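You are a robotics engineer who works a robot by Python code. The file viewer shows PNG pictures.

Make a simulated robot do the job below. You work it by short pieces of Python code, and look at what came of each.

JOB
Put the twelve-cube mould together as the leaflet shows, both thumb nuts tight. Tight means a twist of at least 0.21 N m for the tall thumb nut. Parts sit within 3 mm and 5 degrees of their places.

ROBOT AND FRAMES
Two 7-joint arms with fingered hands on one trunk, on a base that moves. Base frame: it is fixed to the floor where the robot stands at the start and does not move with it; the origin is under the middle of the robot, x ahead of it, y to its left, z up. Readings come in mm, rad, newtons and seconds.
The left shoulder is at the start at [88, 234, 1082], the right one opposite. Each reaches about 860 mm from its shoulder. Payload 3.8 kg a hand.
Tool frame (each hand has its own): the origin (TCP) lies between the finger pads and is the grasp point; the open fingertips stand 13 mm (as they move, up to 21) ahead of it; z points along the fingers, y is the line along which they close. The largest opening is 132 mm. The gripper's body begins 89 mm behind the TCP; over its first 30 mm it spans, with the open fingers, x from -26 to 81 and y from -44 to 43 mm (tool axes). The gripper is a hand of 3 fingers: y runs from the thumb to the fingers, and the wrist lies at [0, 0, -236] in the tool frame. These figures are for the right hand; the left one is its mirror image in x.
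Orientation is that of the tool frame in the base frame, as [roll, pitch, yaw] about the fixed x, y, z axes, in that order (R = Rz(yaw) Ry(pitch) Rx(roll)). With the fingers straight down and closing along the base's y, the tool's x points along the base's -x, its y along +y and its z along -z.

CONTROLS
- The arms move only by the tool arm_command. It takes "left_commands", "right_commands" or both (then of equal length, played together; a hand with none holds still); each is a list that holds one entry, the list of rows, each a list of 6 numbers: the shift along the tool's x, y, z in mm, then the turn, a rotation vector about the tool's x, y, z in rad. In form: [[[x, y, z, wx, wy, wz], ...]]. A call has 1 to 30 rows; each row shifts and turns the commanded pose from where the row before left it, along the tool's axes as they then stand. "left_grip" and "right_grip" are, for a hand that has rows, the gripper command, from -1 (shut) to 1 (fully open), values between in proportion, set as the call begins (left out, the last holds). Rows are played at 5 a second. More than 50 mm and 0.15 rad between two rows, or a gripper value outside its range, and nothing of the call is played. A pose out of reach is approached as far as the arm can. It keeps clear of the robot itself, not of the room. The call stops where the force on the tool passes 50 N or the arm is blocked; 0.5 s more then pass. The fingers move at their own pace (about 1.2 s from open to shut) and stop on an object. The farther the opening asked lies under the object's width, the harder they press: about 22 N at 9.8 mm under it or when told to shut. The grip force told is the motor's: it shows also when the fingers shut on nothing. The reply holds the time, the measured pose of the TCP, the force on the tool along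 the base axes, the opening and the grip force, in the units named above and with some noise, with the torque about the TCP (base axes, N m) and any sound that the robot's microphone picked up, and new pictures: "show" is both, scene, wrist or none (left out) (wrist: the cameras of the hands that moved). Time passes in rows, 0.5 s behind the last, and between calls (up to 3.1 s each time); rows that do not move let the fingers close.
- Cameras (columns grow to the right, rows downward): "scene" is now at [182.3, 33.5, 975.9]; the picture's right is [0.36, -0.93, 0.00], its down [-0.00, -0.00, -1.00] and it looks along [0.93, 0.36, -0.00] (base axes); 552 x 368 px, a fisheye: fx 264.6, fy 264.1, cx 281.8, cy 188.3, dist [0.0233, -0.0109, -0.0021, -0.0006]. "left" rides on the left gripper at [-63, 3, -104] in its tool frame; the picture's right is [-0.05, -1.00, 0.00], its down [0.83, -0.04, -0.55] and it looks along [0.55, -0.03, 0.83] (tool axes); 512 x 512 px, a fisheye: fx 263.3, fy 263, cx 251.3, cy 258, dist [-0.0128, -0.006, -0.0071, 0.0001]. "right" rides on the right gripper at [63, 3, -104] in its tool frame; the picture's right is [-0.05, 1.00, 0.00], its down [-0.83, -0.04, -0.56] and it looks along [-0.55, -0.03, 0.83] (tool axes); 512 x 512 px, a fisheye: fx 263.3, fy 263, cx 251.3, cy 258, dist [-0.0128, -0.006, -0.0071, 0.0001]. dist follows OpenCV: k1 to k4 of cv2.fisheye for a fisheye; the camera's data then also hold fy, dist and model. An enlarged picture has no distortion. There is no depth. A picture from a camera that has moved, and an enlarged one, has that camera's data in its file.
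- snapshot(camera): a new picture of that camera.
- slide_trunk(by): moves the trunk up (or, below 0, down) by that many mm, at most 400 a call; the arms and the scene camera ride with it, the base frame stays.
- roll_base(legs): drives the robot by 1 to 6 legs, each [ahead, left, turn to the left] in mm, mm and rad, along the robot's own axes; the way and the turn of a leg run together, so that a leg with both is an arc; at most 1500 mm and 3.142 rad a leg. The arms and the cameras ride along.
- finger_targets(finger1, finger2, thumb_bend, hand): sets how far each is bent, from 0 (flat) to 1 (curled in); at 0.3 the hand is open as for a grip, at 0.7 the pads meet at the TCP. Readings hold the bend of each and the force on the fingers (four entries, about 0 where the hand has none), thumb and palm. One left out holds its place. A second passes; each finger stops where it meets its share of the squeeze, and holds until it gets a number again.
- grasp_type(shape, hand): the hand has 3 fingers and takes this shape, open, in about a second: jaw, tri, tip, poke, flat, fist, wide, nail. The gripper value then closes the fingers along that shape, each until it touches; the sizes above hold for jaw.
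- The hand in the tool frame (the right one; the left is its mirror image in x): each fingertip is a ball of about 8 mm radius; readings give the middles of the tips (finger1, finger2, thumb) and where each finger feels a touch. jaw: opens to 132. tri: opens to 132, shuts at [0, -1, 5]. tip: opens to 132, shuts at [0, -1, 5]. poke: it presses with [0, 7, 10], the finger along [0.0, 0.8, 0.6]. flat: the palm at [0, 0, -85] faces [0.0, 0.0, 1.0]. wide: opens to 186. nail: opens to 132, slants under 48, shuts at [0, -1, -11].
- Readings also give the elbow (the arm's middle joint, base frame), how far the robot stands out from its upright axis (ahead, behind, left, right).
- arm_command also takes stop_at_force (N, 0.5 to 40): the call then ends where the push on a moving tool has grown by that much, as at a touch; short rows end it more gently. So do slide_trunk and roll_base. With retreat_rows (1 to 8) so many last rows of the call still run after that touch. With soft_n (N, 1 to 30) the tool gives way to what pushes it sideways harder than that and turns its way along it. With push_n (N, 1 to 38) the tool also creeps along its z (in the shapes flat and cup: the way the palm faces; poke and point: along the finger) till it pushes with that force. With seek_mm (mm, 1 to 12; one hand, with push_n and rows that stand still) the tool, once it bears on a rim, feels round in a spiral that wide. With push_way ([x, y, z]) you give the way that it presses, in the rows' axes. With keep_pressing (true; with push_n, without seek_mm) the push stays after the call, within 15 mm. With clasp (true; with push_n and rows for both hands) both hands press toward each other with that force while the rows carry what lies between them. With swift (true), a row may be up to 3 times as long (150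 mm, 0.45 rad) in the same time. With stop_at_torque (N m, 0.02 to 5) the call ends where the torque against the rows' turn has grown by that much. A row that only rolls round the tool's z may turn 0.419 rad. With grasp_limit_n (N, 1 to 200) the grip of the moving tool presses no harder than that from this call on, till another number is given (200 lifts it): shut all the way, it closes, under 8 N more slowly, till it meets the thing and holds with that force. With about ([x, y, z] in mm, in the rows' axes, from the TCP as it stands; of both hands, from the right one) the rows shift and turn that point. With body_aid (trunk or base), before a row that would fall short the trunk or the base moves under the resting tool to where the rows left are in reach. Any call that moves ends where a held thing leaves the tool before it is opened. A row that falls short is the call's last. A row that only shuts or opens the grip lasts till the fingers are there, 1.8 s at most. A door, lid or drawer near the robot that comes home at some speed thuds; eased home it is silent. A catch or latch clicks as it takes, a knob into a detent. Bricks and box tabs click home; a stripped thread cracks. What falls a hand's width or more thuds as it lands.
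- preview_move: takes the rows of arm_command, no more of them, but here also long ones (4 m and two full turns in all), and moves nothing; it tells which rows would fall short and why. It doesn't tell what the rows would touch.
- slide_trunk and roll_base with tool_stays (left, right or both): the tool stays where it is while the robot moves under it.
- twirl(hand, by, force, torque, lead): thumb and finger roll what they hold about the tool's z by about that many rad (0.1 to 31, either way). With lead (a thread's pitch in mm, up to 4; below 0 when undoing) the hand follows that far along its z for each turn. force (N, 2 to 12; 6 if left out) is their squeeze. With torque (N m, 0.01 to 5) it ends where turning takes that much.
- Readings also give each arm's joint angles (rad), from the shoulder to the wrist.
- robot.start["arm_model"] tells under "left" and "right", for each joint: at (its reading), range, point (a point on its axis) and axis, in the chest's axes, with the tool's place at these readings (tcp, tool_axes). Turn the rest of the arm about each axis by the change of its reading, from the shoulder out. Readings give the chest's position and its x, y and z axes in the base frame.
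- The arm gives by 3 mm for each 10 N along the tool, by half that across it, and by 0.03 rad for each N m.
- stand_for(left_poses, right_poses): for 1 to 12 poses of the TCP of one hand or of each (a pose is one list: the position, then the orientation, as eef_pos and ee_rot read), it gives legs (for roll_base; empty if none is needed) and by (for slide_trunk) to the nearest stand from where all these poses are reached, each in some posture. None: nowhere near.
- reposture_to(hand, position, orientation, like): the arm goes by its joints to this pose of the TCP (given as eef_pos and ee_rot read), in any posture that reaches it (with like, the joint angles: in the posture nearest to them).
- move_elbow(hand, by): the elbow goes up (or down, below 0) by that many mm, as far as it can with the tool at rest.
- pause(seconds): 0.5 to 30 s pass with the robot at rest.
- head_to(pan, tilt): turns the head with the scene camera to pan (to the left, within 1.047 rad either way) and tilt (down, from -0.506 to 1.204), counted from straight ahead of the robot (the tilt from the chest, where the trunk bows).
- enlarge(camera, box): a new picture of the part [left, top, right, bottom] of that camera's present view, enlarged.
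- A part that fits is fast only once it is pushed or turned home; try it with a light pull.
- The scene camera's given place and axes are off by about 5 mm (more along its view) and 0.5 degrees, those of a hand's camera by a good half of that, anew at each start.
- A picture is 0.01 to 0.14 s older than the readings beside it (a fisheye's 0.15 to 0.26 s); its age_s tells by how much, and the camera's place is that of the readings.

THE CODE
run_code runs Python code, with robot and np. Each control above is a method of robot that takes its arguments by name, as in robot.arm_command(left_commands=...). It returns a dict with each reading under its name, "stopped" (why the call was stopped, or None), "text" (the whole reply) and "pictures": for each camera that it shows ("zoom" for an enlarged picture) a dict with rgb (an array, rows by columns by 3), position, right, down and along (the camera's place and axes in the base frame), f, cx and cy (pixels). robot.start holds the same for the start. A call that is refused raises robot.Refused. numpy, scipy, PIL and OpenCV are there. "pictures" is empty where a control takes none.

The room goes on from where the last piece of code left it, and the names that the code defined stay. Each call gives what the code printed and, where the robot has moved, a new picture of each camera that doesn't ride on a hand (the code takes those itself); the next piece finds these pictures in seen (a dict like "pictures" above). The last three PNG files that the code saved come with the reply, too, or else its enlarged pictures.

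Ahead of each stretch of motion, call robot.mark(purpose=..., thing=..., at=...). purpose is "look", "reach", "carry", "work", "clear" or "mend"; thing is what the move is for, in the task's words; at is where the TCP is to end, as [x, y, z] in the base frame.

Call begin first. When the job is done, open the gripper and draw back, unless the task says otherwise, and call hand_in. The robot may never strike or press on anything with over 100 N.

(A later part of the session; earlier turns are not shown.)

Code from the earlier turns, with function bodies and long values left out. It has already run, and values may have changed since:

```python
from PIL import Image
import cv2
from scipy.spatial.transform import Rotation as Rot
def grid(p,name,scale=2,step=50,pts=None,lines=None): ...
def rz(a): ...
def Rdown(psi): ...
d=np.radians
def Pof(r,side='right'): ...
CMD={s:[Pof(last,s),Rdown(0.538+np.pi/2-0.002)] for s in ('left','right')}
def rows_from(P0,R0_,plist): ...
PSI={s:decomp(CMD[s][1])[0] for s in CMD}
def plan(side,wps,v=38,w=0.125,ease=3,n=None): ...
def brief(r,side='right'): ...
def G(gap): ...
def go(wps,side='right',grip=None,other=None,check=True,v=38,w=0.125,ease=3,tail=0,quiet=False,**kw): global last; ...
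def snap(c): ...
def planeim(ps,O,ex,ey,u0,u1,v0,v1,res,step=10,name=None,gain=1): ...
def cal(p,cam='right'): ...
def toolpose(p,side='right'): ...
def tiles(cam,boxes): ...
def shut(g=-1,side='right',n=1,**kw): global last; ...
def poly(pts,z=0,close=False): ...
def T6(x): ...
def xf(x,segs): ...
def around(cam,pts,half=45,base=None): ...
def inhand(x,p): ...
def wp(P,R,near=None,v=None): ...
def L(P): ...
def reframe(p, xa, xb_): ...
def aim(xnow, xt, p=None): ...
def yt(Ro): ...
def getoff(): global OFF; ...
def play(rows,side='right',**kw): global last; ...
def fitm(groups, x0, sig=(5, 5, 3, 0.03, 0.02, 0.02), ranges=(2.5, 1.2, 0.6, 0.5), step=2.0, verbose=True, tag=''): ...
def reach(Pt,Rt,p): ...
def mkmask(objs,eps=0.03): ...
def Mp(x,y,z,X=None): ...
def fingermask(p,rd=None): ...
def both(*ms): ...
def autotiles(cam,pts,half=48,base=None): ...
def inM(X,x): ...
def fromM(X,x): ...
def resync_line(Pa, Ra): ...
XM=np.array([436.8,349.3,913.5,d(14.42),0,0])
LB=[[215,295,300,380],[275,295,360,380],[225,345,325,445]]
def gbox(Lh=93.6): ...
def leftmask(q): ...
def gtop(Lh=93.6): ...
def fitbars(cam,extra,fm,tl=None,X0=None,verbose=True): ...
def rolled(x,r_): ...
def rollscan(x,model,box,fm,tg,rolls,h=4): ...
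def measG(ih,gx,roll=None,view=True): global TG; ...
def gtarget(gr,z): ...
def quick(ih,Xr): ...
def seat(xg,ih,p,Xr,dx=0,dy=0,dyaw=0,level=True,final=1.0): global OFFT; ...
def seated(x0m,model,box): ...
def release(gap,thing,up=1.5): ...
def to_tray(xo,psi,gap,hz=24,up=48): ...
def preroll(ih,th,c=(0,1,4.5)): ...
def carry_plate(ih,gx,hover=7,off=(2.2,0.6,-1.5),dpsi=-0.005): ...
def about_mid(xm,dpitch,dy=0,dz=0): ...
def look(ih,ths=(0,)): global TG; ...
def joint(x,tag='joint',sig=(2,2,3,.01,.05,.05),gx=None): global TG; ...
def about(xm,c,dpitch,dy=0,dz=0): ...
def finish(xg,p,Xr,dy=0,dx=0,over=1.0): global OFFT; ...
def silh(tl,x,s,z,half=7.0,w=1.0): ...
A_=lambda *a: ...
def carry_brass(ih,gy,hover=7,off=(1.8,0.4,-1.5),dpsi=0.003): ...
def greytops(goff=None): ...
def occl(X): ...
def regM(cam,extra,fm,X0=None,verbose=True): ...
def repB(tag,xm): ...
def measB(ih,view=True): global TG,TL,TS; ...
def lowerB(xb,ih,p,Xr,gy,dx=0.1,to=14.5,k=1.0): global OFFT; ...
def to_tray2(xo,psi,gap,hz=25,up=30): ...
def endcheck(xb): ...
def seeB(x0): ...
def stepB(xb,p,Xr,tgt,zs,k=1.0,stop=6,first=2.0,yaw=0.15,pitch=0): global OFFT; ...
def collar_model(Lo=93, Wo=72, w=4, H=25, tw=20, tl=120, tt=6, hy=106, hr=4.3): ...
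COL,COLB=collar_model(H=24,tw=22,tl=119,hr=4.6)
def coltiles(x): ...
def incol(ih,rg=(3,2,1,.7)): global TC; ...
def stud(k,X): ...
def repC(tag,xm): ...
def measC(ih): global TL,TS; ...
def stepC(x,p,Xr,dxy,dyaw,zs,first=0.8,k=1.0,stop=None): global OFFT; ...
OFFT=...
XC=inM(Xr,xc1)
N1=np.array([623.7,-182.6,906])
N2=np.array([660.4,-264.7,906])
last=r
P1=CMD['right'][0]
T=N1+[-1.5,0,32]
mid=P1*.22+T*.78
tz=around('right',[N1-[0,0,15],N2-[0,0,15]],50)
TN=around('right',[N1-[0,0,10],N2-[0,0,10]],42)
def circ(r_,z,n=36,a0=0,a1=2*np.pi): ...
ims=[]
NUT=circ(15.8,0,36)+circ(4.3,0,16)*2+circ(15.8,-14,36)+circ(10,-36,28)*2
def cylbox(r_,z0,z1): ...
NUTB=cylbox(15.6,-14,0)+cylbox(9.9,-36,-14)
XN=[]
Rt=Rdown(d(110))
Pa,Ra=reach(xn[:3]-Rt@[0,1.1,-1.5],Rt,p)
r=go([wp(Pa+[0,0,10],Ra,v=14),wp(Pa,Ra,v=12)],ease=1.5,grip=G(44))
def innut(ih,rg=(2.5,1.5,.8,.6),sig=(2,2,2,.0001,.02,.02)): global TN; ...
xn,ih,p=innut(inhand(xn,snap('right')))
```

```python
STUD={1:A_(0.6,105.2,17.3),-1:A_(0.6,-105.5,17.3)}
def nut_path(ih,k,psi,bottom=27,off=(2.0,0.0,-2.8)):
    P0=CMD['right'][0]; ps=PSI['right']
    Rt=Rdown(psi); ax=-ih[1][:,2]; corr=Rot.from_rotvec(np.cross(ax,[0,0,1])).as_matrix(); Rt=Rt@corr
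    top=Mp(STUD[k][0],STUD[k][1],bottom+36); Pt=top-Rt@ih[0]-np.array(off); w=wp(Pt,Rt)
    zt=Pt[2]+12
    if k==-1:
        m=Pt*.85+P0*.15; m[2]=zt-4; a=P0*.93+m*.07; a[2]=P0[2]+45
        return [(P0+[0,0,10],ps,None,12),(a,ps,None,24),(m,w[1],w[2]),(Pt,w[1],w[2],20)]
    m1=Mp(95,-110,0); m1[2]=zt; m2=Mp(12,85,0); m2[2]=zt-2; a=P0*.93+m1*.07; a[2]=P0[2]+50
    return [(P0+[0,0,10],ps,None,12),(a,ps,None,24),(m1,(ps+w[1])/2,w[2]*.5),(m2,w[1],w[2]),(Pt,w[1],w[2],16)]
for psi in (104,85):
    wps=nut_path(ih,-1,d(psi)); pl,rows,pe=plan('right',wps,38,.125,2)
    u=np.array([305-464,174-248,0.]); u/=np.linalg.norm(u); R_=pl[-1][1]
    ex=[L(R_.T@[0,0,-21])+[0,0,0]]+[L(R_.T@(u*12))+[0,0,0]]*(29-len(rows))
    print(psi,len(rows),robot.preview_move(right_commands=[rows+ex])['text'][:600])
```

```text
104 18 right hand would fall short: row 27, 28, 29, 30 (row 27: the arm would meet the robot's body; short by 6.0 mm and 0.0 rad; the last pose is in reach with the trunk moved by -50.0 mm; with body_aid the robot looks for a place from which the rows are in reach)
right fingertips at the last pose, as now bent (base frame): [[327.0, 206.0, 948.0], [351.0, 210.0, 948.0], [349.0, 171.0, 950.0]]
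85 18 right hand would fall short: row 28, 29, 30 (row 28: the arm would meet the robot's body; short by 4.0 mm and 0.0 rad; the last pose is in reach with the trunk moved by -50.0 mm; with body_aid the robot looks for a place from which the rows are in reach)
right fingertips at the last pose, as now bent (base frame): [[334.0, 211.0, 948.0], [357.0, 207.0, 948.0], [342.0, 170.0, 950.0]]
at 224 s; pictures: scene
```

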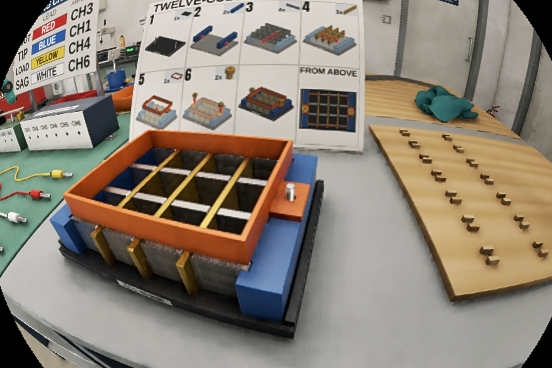

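```python
robot.mark(purpose='carry',thing='first thumb nut',at=L(Mp(0.6,-105.5,50)))
r=go(nut_path(ih,-1,d(98)),v=38,ease=2.5,tail=2)
xn,ih,p=innut(ih)
grid(cal(p),'a.png')
q=around('scene',[Mp(0,-105.5,35)],48)[0]; Image.fromarray(cv2.resize(q['rgb'],None,fx=1.6,fy=1.6,interpolation=cv2.INTER_CUBIC)).save('b.png')
```

```text
rows 21
right t 228.3 stop None P [464.  245.5 974. ] dP [ 1.85 -0.7  -2.88] psi 98.17 tilt [ 9.22 -3.73] F [0.0, -0.6, -1.2] T [-0.01, -0.05, -0.01] gap 25.0 gf 21.9
   ff [10.6, 10.3, 0.0, 0.0, 19.5, 0.0] tips [[12.2, 19.4, 4.3], [-11.7, 17.8, 5.5], [0.0, -19.8, 3.1]] q [1.607, 0.695, -1.208, 1.936, 1.587, -1.604, 0.393] trunk [-477.0, 5.0]
   > right_touch: [[10.7, 14.9, 4.9], [-8.5, 14.5, 5.9], [-0.6, -14.6, 3.3]]
   > right joints allow a turn about the tool's z of: [2.618, -3.316]
nut fit [463.81 246.56 976.16] yaw -12.21 tilt [ 0.21 13.16] inl [(117, 147)]
   in hand [ 0.2   1.34 -2.54] axis [ 18.3   -7.67 999.8 ]
at 228 s; pictures: scene, a.png, b.png
```

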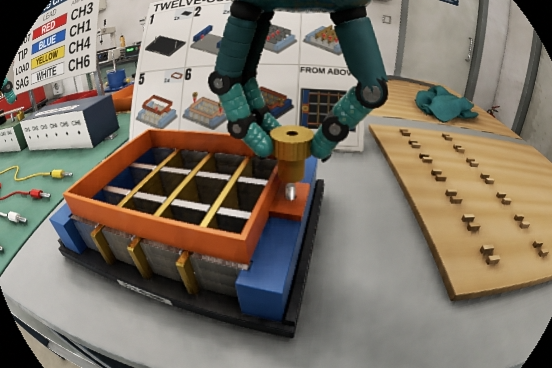

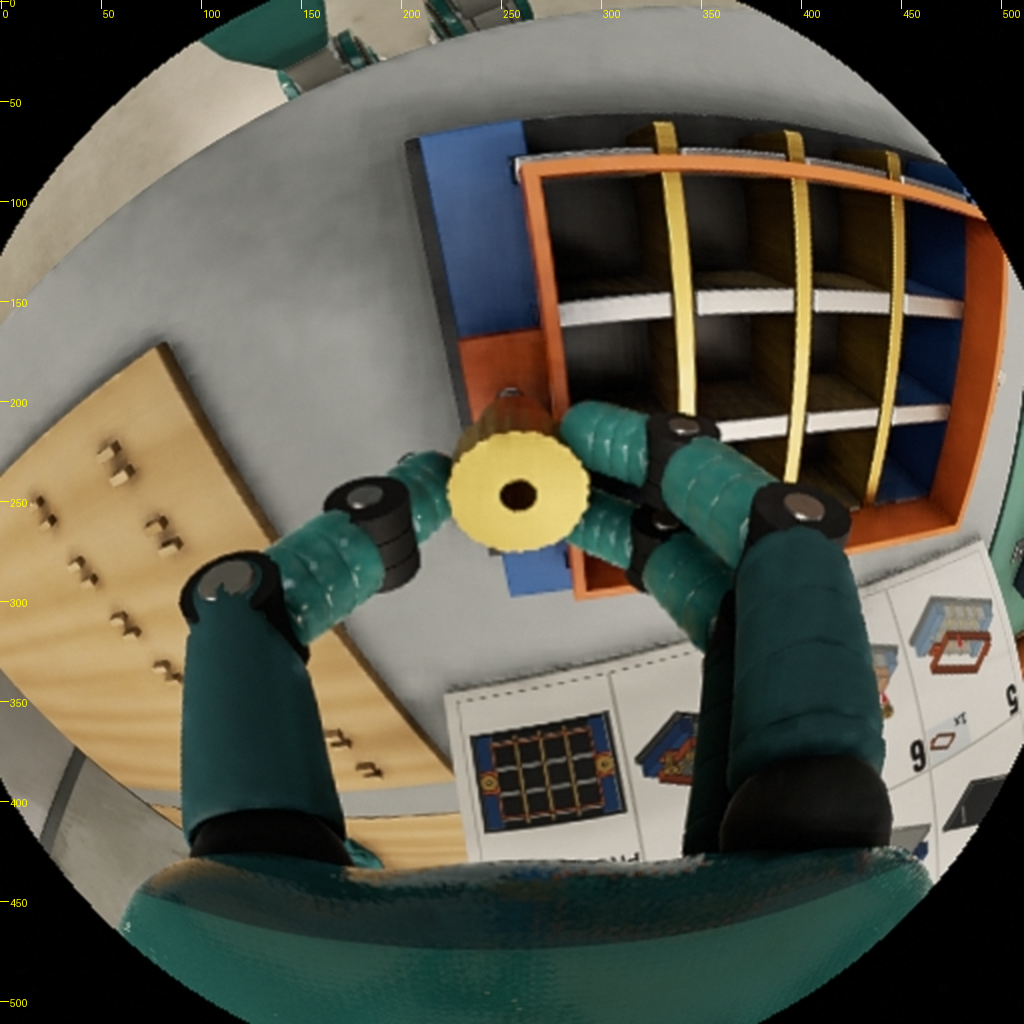

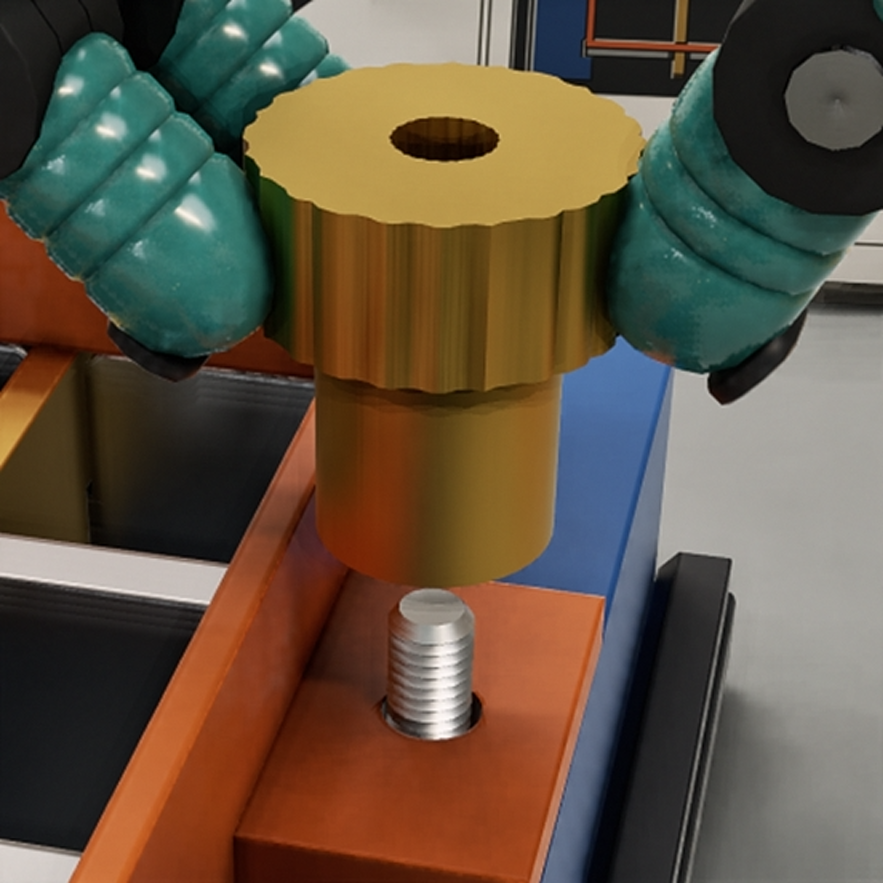

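```python
XCW=fromM(XM,XC); XCW[4:]=0
STM=circ(3,0,14)*2+circ(4,-1.1,18)
SC={-1:A_(-106,-0.4,-6.7),1:A_(106,0.6,-6.7)}
NUTS=[]  # nuts placed (collar frame)
def regC(cam,k,extra,fm,verbose=True):
    t,R=T6(XCW)
    if cam=='left': tl=tiles('left',LB); fm=both(fm,leftmask(None))
    else: tl=autotiles(cam,[t+R@[k*a,b,z] for a,b,z in [(106,0,-18),(91,60,-8),(91,-60,-8),(91,25,0),(91,-25,0),(45,70,-8),(45,-70,-8),(0,70,-8),(0,-70,-8),(-60,70,-8),(-60,-70,-8),(-91,35,0),(-91,-35,0)]],46)
    mk=both(mkmask(extra+[(XCW,COLB)]+[(fromM(XCW,n),NUTB) for n in NUTS]),fm)
    top=COL[:8]+COL[20:]
    X=fitm([(tl,top,mk)],XCW,ranges=(4,2.5,1.5),sig=(4,4,3,.01,.004,.004),step=3,verbose=False)
    X=fitm([(tl,COL,mk)],X,ranges=(1.2,.8,.7),sig=(2,2,2,.01,.006,.006),step=3,tag='collar '+cam,verbose=verbose)
    return X,tl
def repN(tag,X,x,k):
    t,R=T6(x); tc,Rc=T6(X); Rm=Rc@rz(-d(90)); S=tc+Rc@SC[k]
    top=Rm.T@(t-S); bot=Rm.T@(t-36*R[:,2]-S); print('   %s: top'%tag,top,'bottom',bot,'lean mrad',(Rm.T@R[:,2])[:2]*1000); return top,bot
def sil(x,c):
    # side lines of the stem as seen from c, in the nut's frame
    t,R=T6(x); v=R.T@(c-t); a=np.arctan2(v[1],v[0]); b=np.arccos(10/np.linalg.norm(v[:2]))
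    return [(A_(10.0*np.cos(a+s*b),10.0*np.sin(a+s*b),-35),A_(10.0*np.cos(a+s*b),10.0*np.sin(a+s*b),-16)) for s in (1,-1)]*3
def measN(ih,k,cams=('scene','left'),studfit=False):
    x,ih,p=innut(ih); fm=fingermask(p); lm=leftmask(None)
    Xr,_=regC('right',k,[(x,NUTB)],fm); repN('right',Xr,x,k); T_={'right':TN}
    for cam in cams:
        X_,tl=regC(cam,k,[(x,NUTB)],fm); xx=fromM(X_,inM(Xr,x)); T_[cam]=[reframe(q,X_,Xr) for q in around(cam,[xx[:3]-[0,0,25]],46 if cam=='scene' and k<0 else 26)]
    tc,Rc=T6(Xr)
    def grp(cam,x):
        mk=both(mkmask([(x,NUTB),(Xr,COLB)]),fm); mk=both(mk,lm) if cam=='left' else mk
        return (T_[cam],NUT+(sil(x,T_[cam][0]['position']) if cam!='right' else []),mk)
    if studfit:
        c0=cams[0]; s0=np.r_[tc+Rc@SC[k],0,0,0]; s=fitm([(T_[c0],STM,mkmask([(x,NUTB),(Xr,COLB),(s0,cylbox(3.9,-12,-1.1)+cylbox(2.9,-2,0))]))],s0,sig=(1,1,.15,1e-4,1e-4,1e-4),ranges=(1,.6,.4),verbose=False); print('   stud in collar',Rc.T@(s[:3]-tc))
    for cam in cams:
        xs=fitm([grp(cam,x)],x,sig=(1,1,1,1e-4,.02,.02),ranges=(2,1,.7),verbose=False); repN(cam,Xr,xs,k)
    x=fitm([grp(c,x) for c in ('right',)+tuple(cams)],x,sig=(2,2,2,1e-4,.04,.04),ranges=(2,1,.7,.6)); top,bot=repN('joint',Xr,x,k)
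    st=xf(np.r_[tc+Rc@SC[k],0,0,0],STM+circ(4,-11.3,18))
    Image.fromarray(np.hstack([cv2.resize(np.array(grid(T_[c][0],None,scale=1,step=0,lines=xf(x,NUT)+st)),(520,520)) for c in T_])).save('a.png')
    return x,inhand(x,p),p,Xr,top,bot
xn,ih,p,Xr,top,bot=measN(ih,-1,studfit=True)
```

```text
nut fit [463.82 246.55 976.15] yaw -12.21 tilt [ 0.47 14.06] inl [(127, 149)]
   in hand [ 0.19  1.33 -2.53] axis [ 19.16  -7.28 999.79]
collar right fit [438.   348.95 937.62] yaw 103.90 tilt [ 2.55 -0.14] inl [(361, 410)]
   right: top [ 0.09  0.49 45.49] bottom [-0.42  0.54  9.49] lean mrad [14.28 -1.39]
collar scene fit [436.93 349.48 939.12] yaw 103.94 tilt [-0.27 -1.24] inl [(461, 531)]
collar left fit [438.07 351.32 937.62] yaw 104.08 tilt [ 1.44 -3.49] inl [(327, 467)]
   stud in collar [-105.7    -0.05   -6.71]
   scene: top [-1.13  0.19 45.43] bottom [-1.25 -0.22  9.43] lean mrad [ 3.33 11.37]
Traceback (most recent call last):
  File "code134", line 33, in measN
    xs=fitm([grp(cam,x)],x,sig=(1,1,1,1e-4,.02,.02),ranges=(2,1,.7),verbose=False); repN(cam,Xr,xs,k)
  File "code47", line 33, in fitm
    s=least_squares(lambda y:np.r_[np.sqrt(ww)*np.sign(res(y))*np.sqrt(np.log1p((res(y)/c)**2))*c/.3,y],(x-x0)/sig); x=x0+s.x*sig; e=res(s.x)
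  File "code47", line 33, in <lambda>
    s=least_squares(lambda y:np.r_[np.sqrt(ww)*np.sign(res(y))*np.sqrt(np.log1p((res(y)/c)**2))*c/.3,y],(x-x0)/sig); x=x0+s.x*sig; e=res(s.x)
                                                       ~~~^^^
  File "code47", line 31, in res
    t,R=T6(x0+y*sig); return ((SS@R.T+t)*Mn).sum(1)-dd
                               ~~^~~~
ValueError: matmul: Input operand 1 has a mismatch in its core dimension 0, with gufunc signature (n?,k),(k,m?)->(n?,m?) (size 3 is different from 0)
at 228 s; pictures: 2398_zoom.png, 2399_zoom.png, 2402_zoom.png
```

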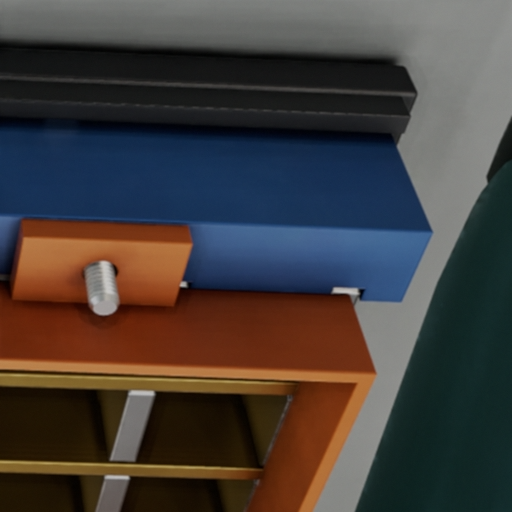

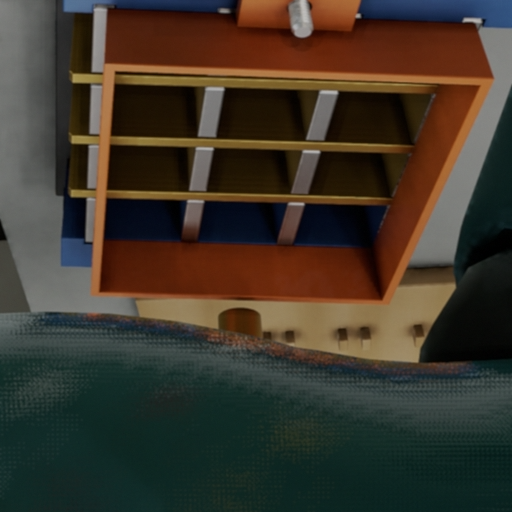

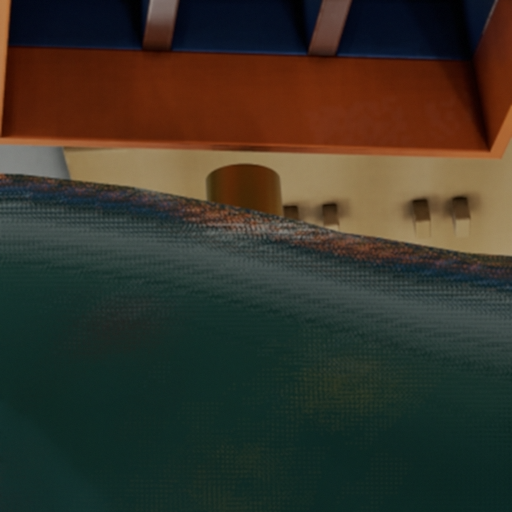

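```python
SC[-1]=A_(-105.75,-0.15,-6.7)
xn,ih,p,Xr,top,bot=measN(ih,-1,cams=('scene',))
Xl,tl=regC('left',-1,[(xn,NUTB)],fingermask(p)); xx=fromM(Xl,inM(Xr,xn)); q=reframe(around('left',[xx[:3]-[0,0,36]],20)[0],Xl,Xr)
tc,Rc=T6(Xr); Rm=Rc@rz(-d(90)); S=tc+Rc@SC[-1]
planeim([q],S+[0,0,bot[2]],Rm[:,0],Rm[:,1],-16,16,-50,30,0.08,step=2,name='b.png')
```

```text
nut fit [463.83 246.56 976.13] yaw -12.21 tilt [ 0.69 13.95] inl [(123, 149)]
   in hand [ 0.19  1.33 -2.51] axis [ 19.02  -7.08 999.79]
collar right fit [438.   348.95 937.62] yaw 103.90 tilt [ 2.57 -0.11] inl [(359, 410)]
   right: top [ 0.35  0.25 45.47] bottom [-0.16  0.3   9.48] lean mrad [14.1  -1.55]
collar scene fit [436.93 349.48 939.12] yaw 103.94 tilt [-0.26 -1.27] inl [(457, 531)]
   scene: top [-0.91 -0.07 45.44] bottom [-1.03 -0.47  9.45] lean mrad [ 3.35 11.16]
 fit [464.19 246.65 975.27] yaw -12.21 tilt [ 4.35 15.81] inl [(104, 149), (121, 213)]
   joint: top [ 0.73  0.25 44.61] bottom [0.19 0.45 8.62] lean mrad [15.02 -5.55]
collar left fit [438.07 351.31 937.61] yaw 104.08 tilt [ 1.43 -3.5 ] inl [(334, 467)]
at 228 s; pictures: a.png, b.png
```

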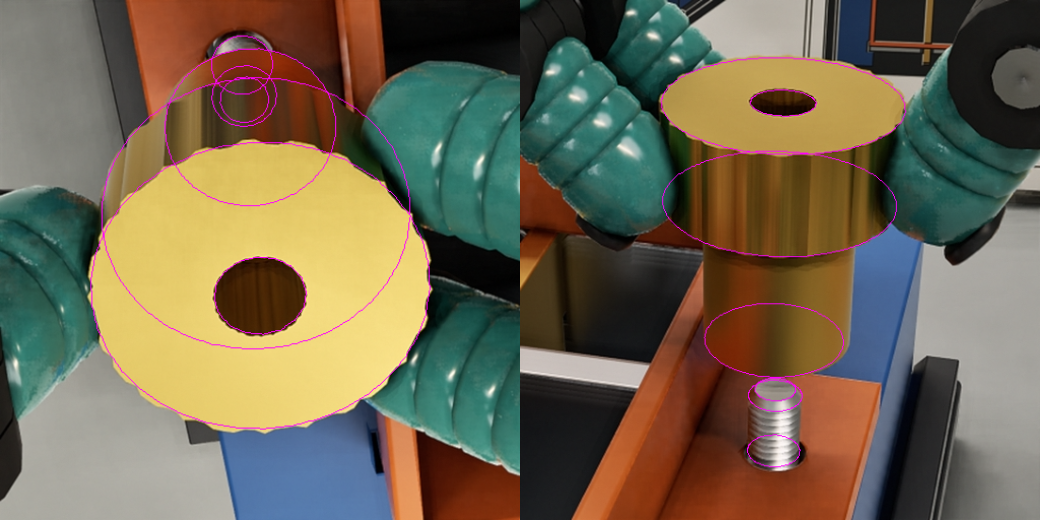

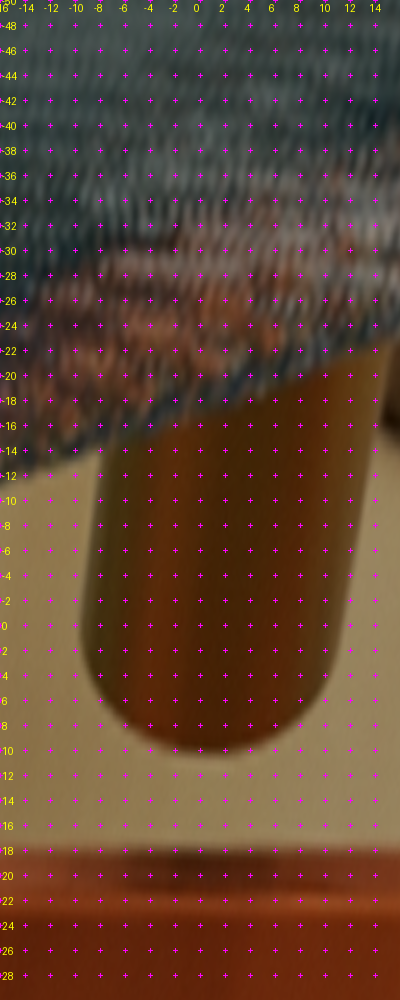

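```python
RS=10.35
NUT=circ(15.85,0,36)+circ(4.3,0,16)*2+circ(15.85,-14,36)+circ(RS,-36,28)*2
NUTB=cylbox(15.7,-14,0)+cylbox(RS-.08,-36,-14)
def sil(x,c):
    t,R=T6(x); v=R.T@(c-t); a=np.arctan2(v[1],v[0]); b=np.arccos(RS/np.linalg.norm(v[:2]))
    return [(A_(RS*np.cos(a+s*b),RS*np.sin(a+s*b),-35),A_(RS*np.cos(a+s*b),RS*np.sin(a+s*b),-16)) for s in (1,-1)]*4
xn,ih,p,Xr,top,bot=measN(ih,-1,cams=('scene',))
def stepN(x,p,Xr,k,bot_xy,z_from,zs,lean=1.0,**kw):
    global OFFT
    t,R=T6(x); tc,Rc=T6(Xr); Rm=Rc@rz(-d(90)); b=t-36*R[:,2]
    Rn=Rot.from_rotvec(np.cross(R[:,2],Rc[:,2])*lean).as_matrix()@R
    bn=b-Rm@[bot_xy[0],bot_xy[1],0]; bn[2]=b[2]+zs[0]-z_from
    Pa,Ra=aim(x,np.r_[bn+36*Rn[:,2],yt(Rn)],p); print('shift',Pa-CMD['right'][0]); getoff(); OFFT=Pof(last)-CMD['right'][0]
    r=play(rows_from(*CMD['right'],[(Pa,Ra)]+[(Pa-[0,0,zs[0]-z],Ra) for z in zs[1:]])+[[0.]*6],**kw)
    if r['stopped']: resync_line(Pa,Ra)
    return r
r=stepN(xn,p,Xr,-1,(0.5*(bot[0]+0.85),bot[1]),bot[2],[6.5,4,2.5],lean=0.7)
xn,ih,p,Xr,top,bot=measN(ih,-1,cams=('scene',))
def leftfoot(xn,Xr,k,h):
    Xl,tl=regC('left',k,[(xn,NUTB)],fingermask(p),verbose=False); xx=fromM(Xl,inM(Xr,xn)); q=reframe(around('left',[xx[:3]-[0,0,36]],20)[0],Xl,Xr)
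    tc,Rc=T6(Xr); Rm=Rc@rz(-d(90)); S=tc+Rc@SC[k]
    planeim([q],S+[0,0,h],Rm[:,0],Rm[:,1],-16,16,-30,30,0.08,step=2,name='b.png')
leftfoot(xn,Xr,-1,bot[2])
```

```text
nut fit [464.22 246.61 975.48] yaw -12.21 tilt [1.17 6.59] inl [(123, 146)]
   in hand [-0.21  1.33 -1.86] axis [ 11.66  -7.64 999.9 ]
collar right fit [438.   348.95 937.61] yaw 103.90 tilt [ 2.59 -0.14] inl [(360, 410)]
   right: top [ 0.75  0.21 44.83] bottom [0.5  0.22 8.83] lean mrad [ 6.88 -0.24]
collar scene fit [436.93 349.47 939.12] yaw 103.94 tilt [-0.24 -1.24] inl [(466, 529)]
   scene: top [-0.23  0.09 45.15] bottom [-0.29 -0.01  9.15] lean mrad [1.79 2.88]
 fit [464.25 246.66 975.29] yaw -12.21 tilt [-0.95  5.26] inl [(121, 146), (188, 225)]
   joint: top [ 0.78  0.24 44.64] bottom [0.56 0.16 8.64] lean mrad [6.09 2.15]
shift [-0.78 -0.41 -2.14]
right t 229.2 stop None P [464.1 245.  967.7] dP [ 2.72 -0.79 -3.04] psi 98.17 tilt [ 13.46 -12.21] F [0.6, -0.3, -0.8] T [0.01, -0.03, -0.02] gap 25.0 gf 22.2
   ff [10.7, 10.2, 0.0, 0.0, 19.5, 0.0] tips [[12.2, 19.4, 4.3], [-11.7, 17.8, 5.5], [0.0, -19.8, 3.1]] q [1.6, 0.693, -1.216, 1.944, 1.567, -1.595, 0.4] trunk [-477.0, 5.0]
   > right_touch: [[9.7, 14.8, 5.0], [-7.7, 14.1, 4.4], [-1.2, -13.1, 2.3]]
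   > right joints allow a turn about the tool's z of: [2.618, -3.316]
nut fit [463.74 248.23 970.48] yaw -12.05 tilt [ 3.74 -1.49] inl [(120, 146)]
   in hand [-0.18  1.34 -1.89] axis [ 12.27  -8.32 999.89]
collar right fit [437.56 350.57 936.6 ] yaw 104.03 tilt [-0.63 -0.  ] inl [(211, 248)]
   right: top [ 0.44  0.09 40.52] bottom [0.53 0.23 4.52] lean mrad [-2.5  -3.88]
collar scene fit [436.8  349.46 939.1 ] yaw 103.94 tilt [-0.24 -1.53] inl [(444, 507)]
   scene: top [-0.18  0.08 40.91] bottom [0.11 0.17 4.92] lean mrad [-7.95 -2.65]
 fit [463.58 248.22 970.65] yaw -12.05 tilt [ 3.85 -4.27] inl [(119, 146), (219, 224)]
   joint: top [ 0.28  0.13 40.68] bottom [0.47 0.25 4.68] lean mrad [-5.23 -3.31]
at 229 s; pictures: scene, a.png, b.png
```

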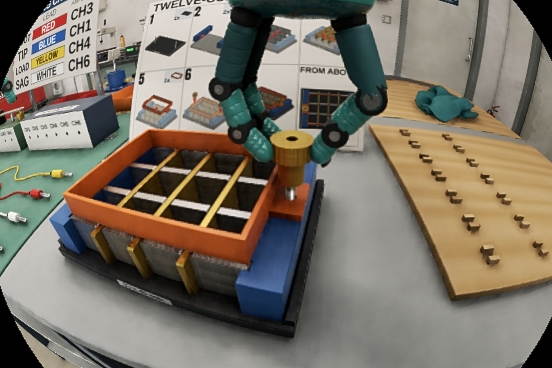

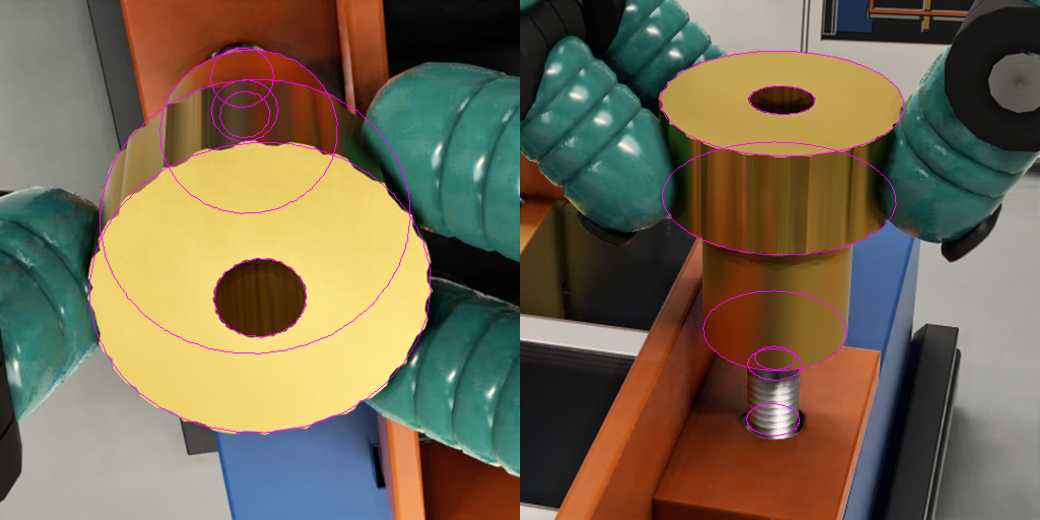

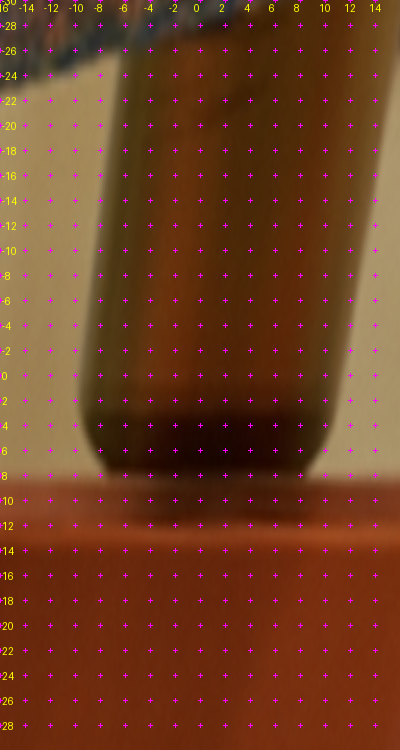

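```python
r=stepN(xn,p,Xr,-1,(0.4,0.15),bot[2],[3,1.5,0,-1.2,-2.4,-3.6,-4.8],lean=0.0,stop_at_force=3.5)
xn,ih,p,Xr,top,bot=measN(ih,-1,cams=('scene',))
print(r['text'])
```

```text
shift [-0.35 -0.24 -1.68]
right t 231.0 stop None P [463.9 245.1 958.3] dP [ 2.87 -0.44 -2.96] psi 98.06 tilt [ 13.44 -12.24] F [1.7, -0.3, -0.3] T [-0.05, 0.0, -0.01] gap 24.9 gf 21.7
   ff [10.1, 10.7, 0.0, 0.1, 19.6, 0.0] tips [[12.2, 19.4, 4.3], [-11.7, 17.8, 5.5], [0.0, -19.8, 3.1]] q [1.585, 0.688, -1.229, 1.944, 1.545, -1.585, 0.401] trunk [-477.0, 5.0]
   > right_touch: [[9.7, 15.2, 5.3], [-7.8, 14.3, 5.1], [-0.7, -13.4, 3.2]]
   > right joints allow a turn about the tool's z of: [2.618, -3.316]
nut fit [463.73 247.03 960.94] yaw -12.14 tilt [ 3.2  11.19] inl [(127, 147)]
   in hand [-0.39  1.21 -1.78] axis [ 22.91 -10.31 999.68]
collar right fit [437.57 349.46 938.24] yaw 103.98 tilt [4.06 3.4 ] inl [(330, 386)]
   right: top [ 0.44  0.15 29.91] bottom [ 0.16  0.19 -6.09] lean mrad [ 7.77 -1.05]
collar scene fit [436.99 349.44 939.09] yaw 103.95 tilt [ 0.26 -1.06] inl [(438, 496)]
   scene: top [-1.07  0.46 30.85] bottom [-0.39  0.23 -5.14] lean mrad [-18.9    6.59]
 fit [463.29 247.08 961.4 ] yaw -12.14 tilt [4.92 1.89] inl [(112, 148), (137, 216)]
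   joint: top [ 0.02  0.31 30.36] bottom [ 0.08  0.32 -5.64] lean mrad [-1.68 -0.47]
clock: 231.0
left_eef_pos: [285.0, 651.5, 1029.7]
left_ee_rot: [3.141, -0.004, -1.317]
left_ft_force: [-0.1, 0.5, 0.5]
left_torque: [0.0, 0.05, 0.02]
left_finger_gap: 132.0
left_gripper_force: 0.0
left_shape: jaw
left_bend: [0.3, 0.3, 0.3]
left_finger forces: [0.1, 0.1, 0.0, 0.0, 0.0, 0.0]
left_fingertips: [[-11.3, 74.0, 5.0], [11.4, 73.2, 4.3], [0.6, -74.5, 4.0]]
left_joint angles: [1.44, 1.611, -1.18, 1.752, -1.349, 1.571, 0.204]
left_elbow: [-10.8, 609.2, 1260.6]
right_eef_pos: [463.9, 245.1, 958.3]
right_ee_rot: [3.13, 0.014, -3.001]
right_ft_force: [1.7, -0.3, -0.3]
right_torque: [-0.05, 0.0, -0.01]
right_finger_gap: 24.9
right_gripper_force: 21.7
right_shape: tip
right_bend: [0.63, 0.64, 0.62]
right_finger forces: [10.1, 10.7, 0.0, 0.1, 19.6, 0.0]
right_fingertips: [[12.2, 19.4, 4.3], [-11.7, 17.8, 5.5], [0.0, -19.8, 3.1]]
right_touch: [[9.7, 15.2, 5.3], [-7.8, 14.3, 5.1], [-0.7, -13.4, 3.2]]
right_joint angles: [1.585, 0.688, -1.229, 1.944, 1.545, -1.585, 0.401]
right_elbow: [588.8, -30.3, 1189.8]
right joints allow a turn about the tool's z of: [2.618, -3.316]
trunk travel left (down, up): [-477.0, 5.0]
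robot x, y, heading: [131.9, 76.9, 0.539]
stands out: [512.0, 280.0, 601.0, 379.0]
chest position: [117.8, 70.5, 1180.2]
chest axes: [[0.8502, 0.5053, -0.148], [-0.5109, 0.8597, 0.0002], [0.1273, 0.0754, 0.989]]
head pan, tilt: [-0.051, 0.62]
at 231 s; pictures: scene, a.png
```

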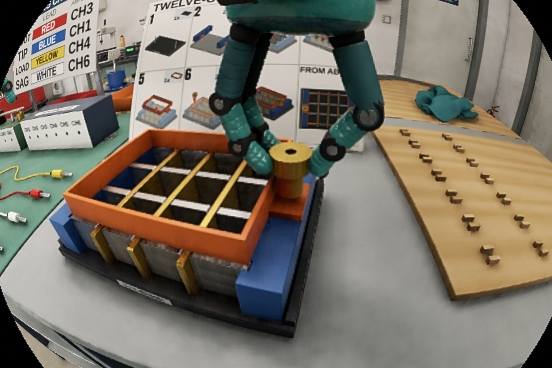

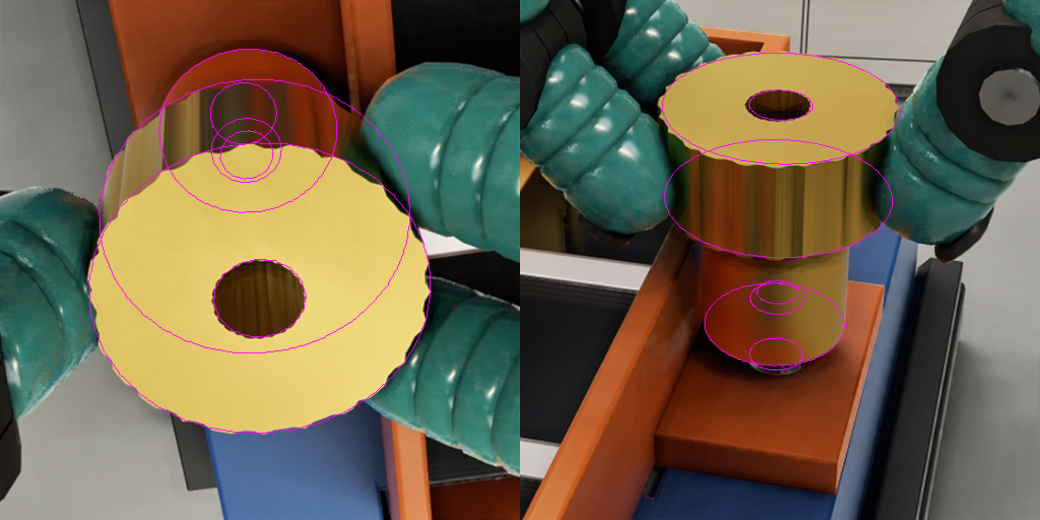

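```python
Pa,Ra=CMD['right']; getoff(); OFFT=Pof(last)-Pa
r=play(rows_from(Pa,Ra,[(Pa-[0,0,z],Ra) for z in (0.7,1.4,2.1,2.8,3.5)])+[[0.]*6]*2,stop_at_force=2.5)
if r['stopped']: resync_line(Pa,Ra)
xn,ih,p,Xr,top,bot=measN(ih,-1,cams=('scene',))
```

```text
right t 232.2 stop stopped in row 3 (right hand): the force on the tool changed by as much as was asked; the commanded pose now lies on the row's line, as far along as the tool got P [464.  245.1 958.4] dP [ 2.97 -0.44  0.64] psi 98.17 tilt [ 13.46 -12.21] F [0.6, 0.3, -1.9] T [0.0, 0.02, -0.02] gap 24.9 gf 22.2
   ff [10.8, 10.6, 0.0, 0.0, 19.5, 0.0] tips [[12.2, 19.4, 4.3], [-11.7, 17.8, 5.5], [0.0, -19.8, 3.1]] q [1.585, 0.689, -1.227, 1.944, 1.546, -1.585, 0.4] trunk [-476.0, 5.0]
   > right_touch: [[10.6, 15.3, 5.2], [-7.5, 13.6, 4.9], [-1.0, -14.2, 3.0]]
   > right joints allow a turn about the tool's z of: [2.618, -3.316]
   > stopped in row 3 (right hand): the force on the tool changed by as much as was asked; the commanded pose now lies on the row's line, as far along as the tool got
nut fit [463.71 247.1  961.09] yaw -12.14 tilt [ 2.3  11.19] inl [(125, 147)]
   in hand [-0.28  1.32 -1.89] axis [ 22.04 -11.02 999.7 ]
collar right fit [437.56 349.51 938.35] yaw 103.96 tilt [2.76 1.65] inl [(340, 392)]
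   right: top [ 0.5   0.12 29.77] bottom [ 0.16  0.18 -6.23] lean mrad [ 9.37 -1.86]
collar scene fit [436.82 349.42 939.09] yaw 103.96 tilt [ 0.24 -1.04] inl [(443, 498)]
   scene: top [-0.33  0.02 30.2 ] bottom [-0.45 -0.02 -5.8 ] lean mrad [3.14 1.05]
 fit [463.67 247.1  961.05] yaw -12.14 tilt [0.56 9.21] inl [(124, 148), (195, 216)]
   joint: top [ 0.46  0.14 29.73] bottom [ 0.18  0.13 -6.27] lean mrad [7.87 0.3 ]
at 232 s; pictures: scene, a.png
```

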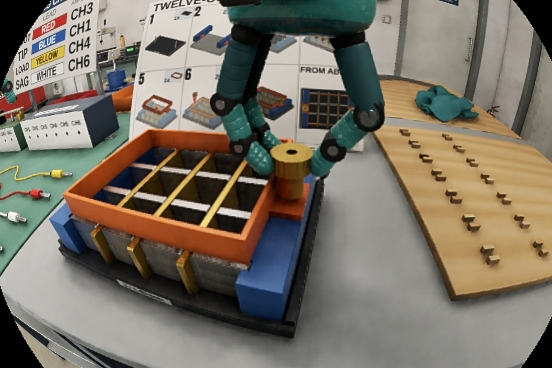

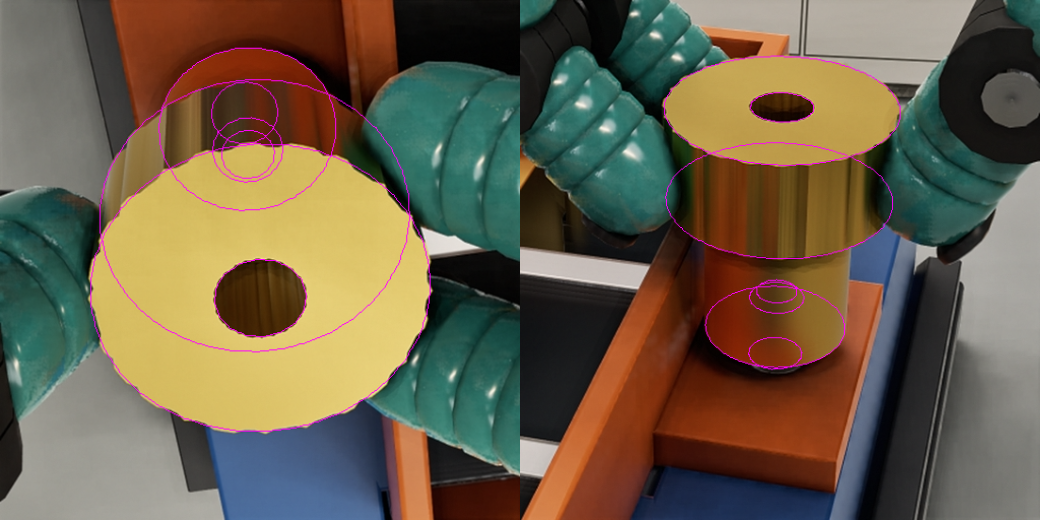

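```python
robot.mark(purpose='work',thing='first thumb nut',at=L(Pof(last)-[0,0,5]))
r=robot.twirl(hand='right',by=7.0,lead=1.25,torque=0.3); last=r; brief(r,'right'); print(r['text'][-900:])
xn,ih,p,Xr,top,bot=measN(ih,-1,cams=('scene',))
```

```text
right t 259.9 stop None P [462.1 246.  958.1] dP [ 1.07  0.46 -3.22] psi 56.51 tilt [ 11.35 -11.11] F [0.4, 0.4, -1.2] T [0.01, 0.04, 0.01] gap 31.9 gf 0.1
   ff [0.0, 0.0, 0.0, 0.1, 0.0, 0.1] tips [[11.6, 24.0, 6.3], [-11.6, 25.0, 5.5], [-0.3, -25.9, 4.3]] q [1.443, 0.616, -1.061, 1.934, 1.449, -1.751, 1.115] trunk [-476.0, 5.0]
   > fingers rolled: 6.999
   > strokes: 4
09, -1.18, 1.752, -1.349, 1.571, 0.204]
left_elbow: [-10.8, 609.2, 1260.6]
right_eef_pos: [462.1, 246.0, 958.1]
right_ee_rot: [3.126, 0.003, 2.557]
right_ft_force: [0.4, 0.4, -1.2]
right_mean force: [0.05, 0.0, -0.11]
right_torque: [0.01, 0.04, 0.01]
right_finger_gap: 31.9
right_gripper_force: 0.1
right_shape: tip
right_bend: [0.6, 0.6, 0.6]
right_finger forces: [0.0, 0.0, 0.0, 0.1, 0.0, 0.1]
right_fingertips: [[11.6, 24.0, 6.3], [-11.6, 25.0, 5.5], [-0.3, -25.9, 4.3]]
right_joint angles: [1.443, 0.616, -1.061, 1.934, 1.449, -1.751, 1.115]
right_elbow: [583.5, -24.4, 1142.5]
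trunk travel left (down, up): [-476.0, 5.0]
robot x, y, heading: [131.8, 76.9, 0.539]
stands out: [512.0, 280.0, 601.0, 377.0]
chest position: [117.3, 70.5, 1180.3]
chest axes: [[0.8503, 0.5053, -0.1471], [-0.5109, 0.8596, 0.0], [0.1264, 0.0751, 0.9891]]
head pan, tilt: [-0.051, 0.62]
fingers rolled: 6.999
strokes: 4
nut fit [464.5  246.31 958.58] yaw -53.78 tilt [6.39 9.14] inl [(142, 177)]
   in hand [-1.51 -0.17 -1.27] axis [ 13.31 -15.72 999.79]
collar right fit [438.39 348.98 937.47] yaw 103.94 tilt [0.66 2.81] inl [(258, 475)]
   right: top [ 0.4  -0.16 27.95] bottom [ 0.23  0.1  -8.05] lean mrad [ 4.77 -7.08]
collar scene fit [436.84 349.47 939.12] yaw 103.93 tilt [-0.42 -1.51] inl [(438, 496)]
   scene: top [ 0.    0.08 28.54] bottom [-0.15  0.16 -7.46] lean mrad [ 4.07 -2.19]
 fit [464.27 246.49 959.03] yaw -53.78 tilt [4.04 7.43] inl [(122, 164), (175, 193)]
   joint: top [ 0.22  0.07 28.4 ] bottom [ 0.09  0.23 -7.6 ] lean mrad [ 3.67 -4.39]
at 260 s; pictures: scene, a.png
```

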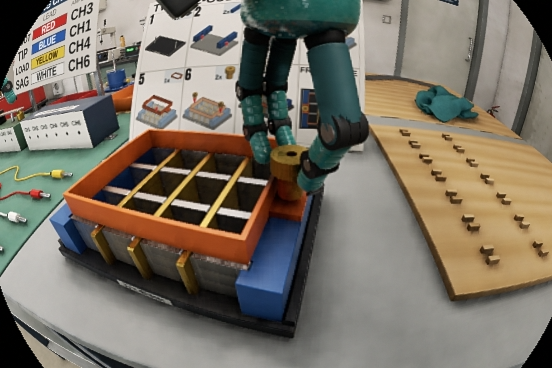

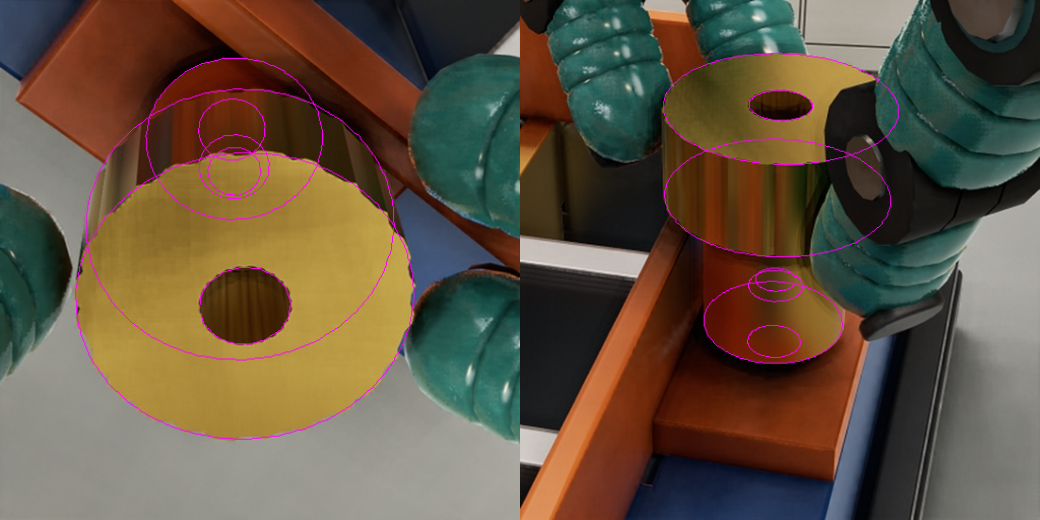

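```python
r=robot.twirl(hand='right',by=24.0,lead=1.25,torque=0.3); last=r; brief(r,'right'); print(r['text'][-500:])
xn,ih,p,Xr,top,bot=measN(ih,-1,cams=('scene',))
```

```text
right t 327.2 stop None P [462.3 246.3 951.8] dP [ 1.27  0.76 -9.52] psi -35.35 tilt [  4.95 -18.95] F [-0.7, 0.1, 0.6] T [-0.02, 0.01, 0.02] gap 54.7 gf 0.2
   ff [0.0, 0.1, 0.1, 0.0, 0.0, 0.1] tips [[12.8, 35.4, 4.5], [-12.3, 35.8, 5.8], [0.3, -36.4, 3.6]] q [1.271, 0.489, -0.862, 1.923, 1.29, -1.972, 2.672] trunk [-477.0, 5.0]
   > fingers rolled: 17.279
   > strokes: 7
ht_fingertips: [[12.8, 35.4, 4.5], [-12.3, 35.8, 5.8], [0.3, -36.4, 3.6]]
right_joint angles: [1.271, 0.489, -0.862, 1.923, 1.29, -1.972, 2.672]
right_elbow: [567.3, -12.0, 1081.2]
trunk travel left (down, up): [-477.0, 5.0]
robot x, y, heading: [131.8, 76.9, 0.539]
stands out: [512.0, 280.0, 601.0, 362.0]
chest position: [117.2, 70.4, 1180.4]
chest axes: [[0.8504, 0.5054, -0.1463], [-0.5109, 0.8596, 0.0], [0.1257, 0.0747, 0.9892]]
head pan, tilt: [-0.051, 0.62]
fingers rolled: 17.279
strokes: 7
nut fit [463.34 246.12 955.21] yaw -145.68 tilt [6.24 3.3 ] inl [(137, 182)]
   in hand [-0.55  0.27 -2.26] axis [-11.8  -15.69 999.81]
collar right fit [437.96 350.04 936.84] yaw 104.18 tilt [0.47 7.15] inl [(228, 433)]
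   right: top [-1.12 -1.19 25.3 ] bottom [ -0.93  -1.02 -10.7 ] lean mrad [-5.14 -4.66]
collar scene fit [437.09 350.92 939.02] yaw 104.26 tilt [ 0.23 -0.92] inl [(441, 506)]
   scene: top [-1.43 -1.24 25.46] bottom [ -1.54  -1.33 -10.54] lean mrad [3.04 2.53]
 fit [463.37 246.14 955.15] yaw -145.68 tilt [0.48 4.49] inl [(131, 171), (209, 256)]
   joint: top [-1.08 -1.17 25.24] bottom [ -0.99  -1.19 -10.76] lean mrad [-2.58  0.63]
at 327 s; pictures: scene, a.png
```

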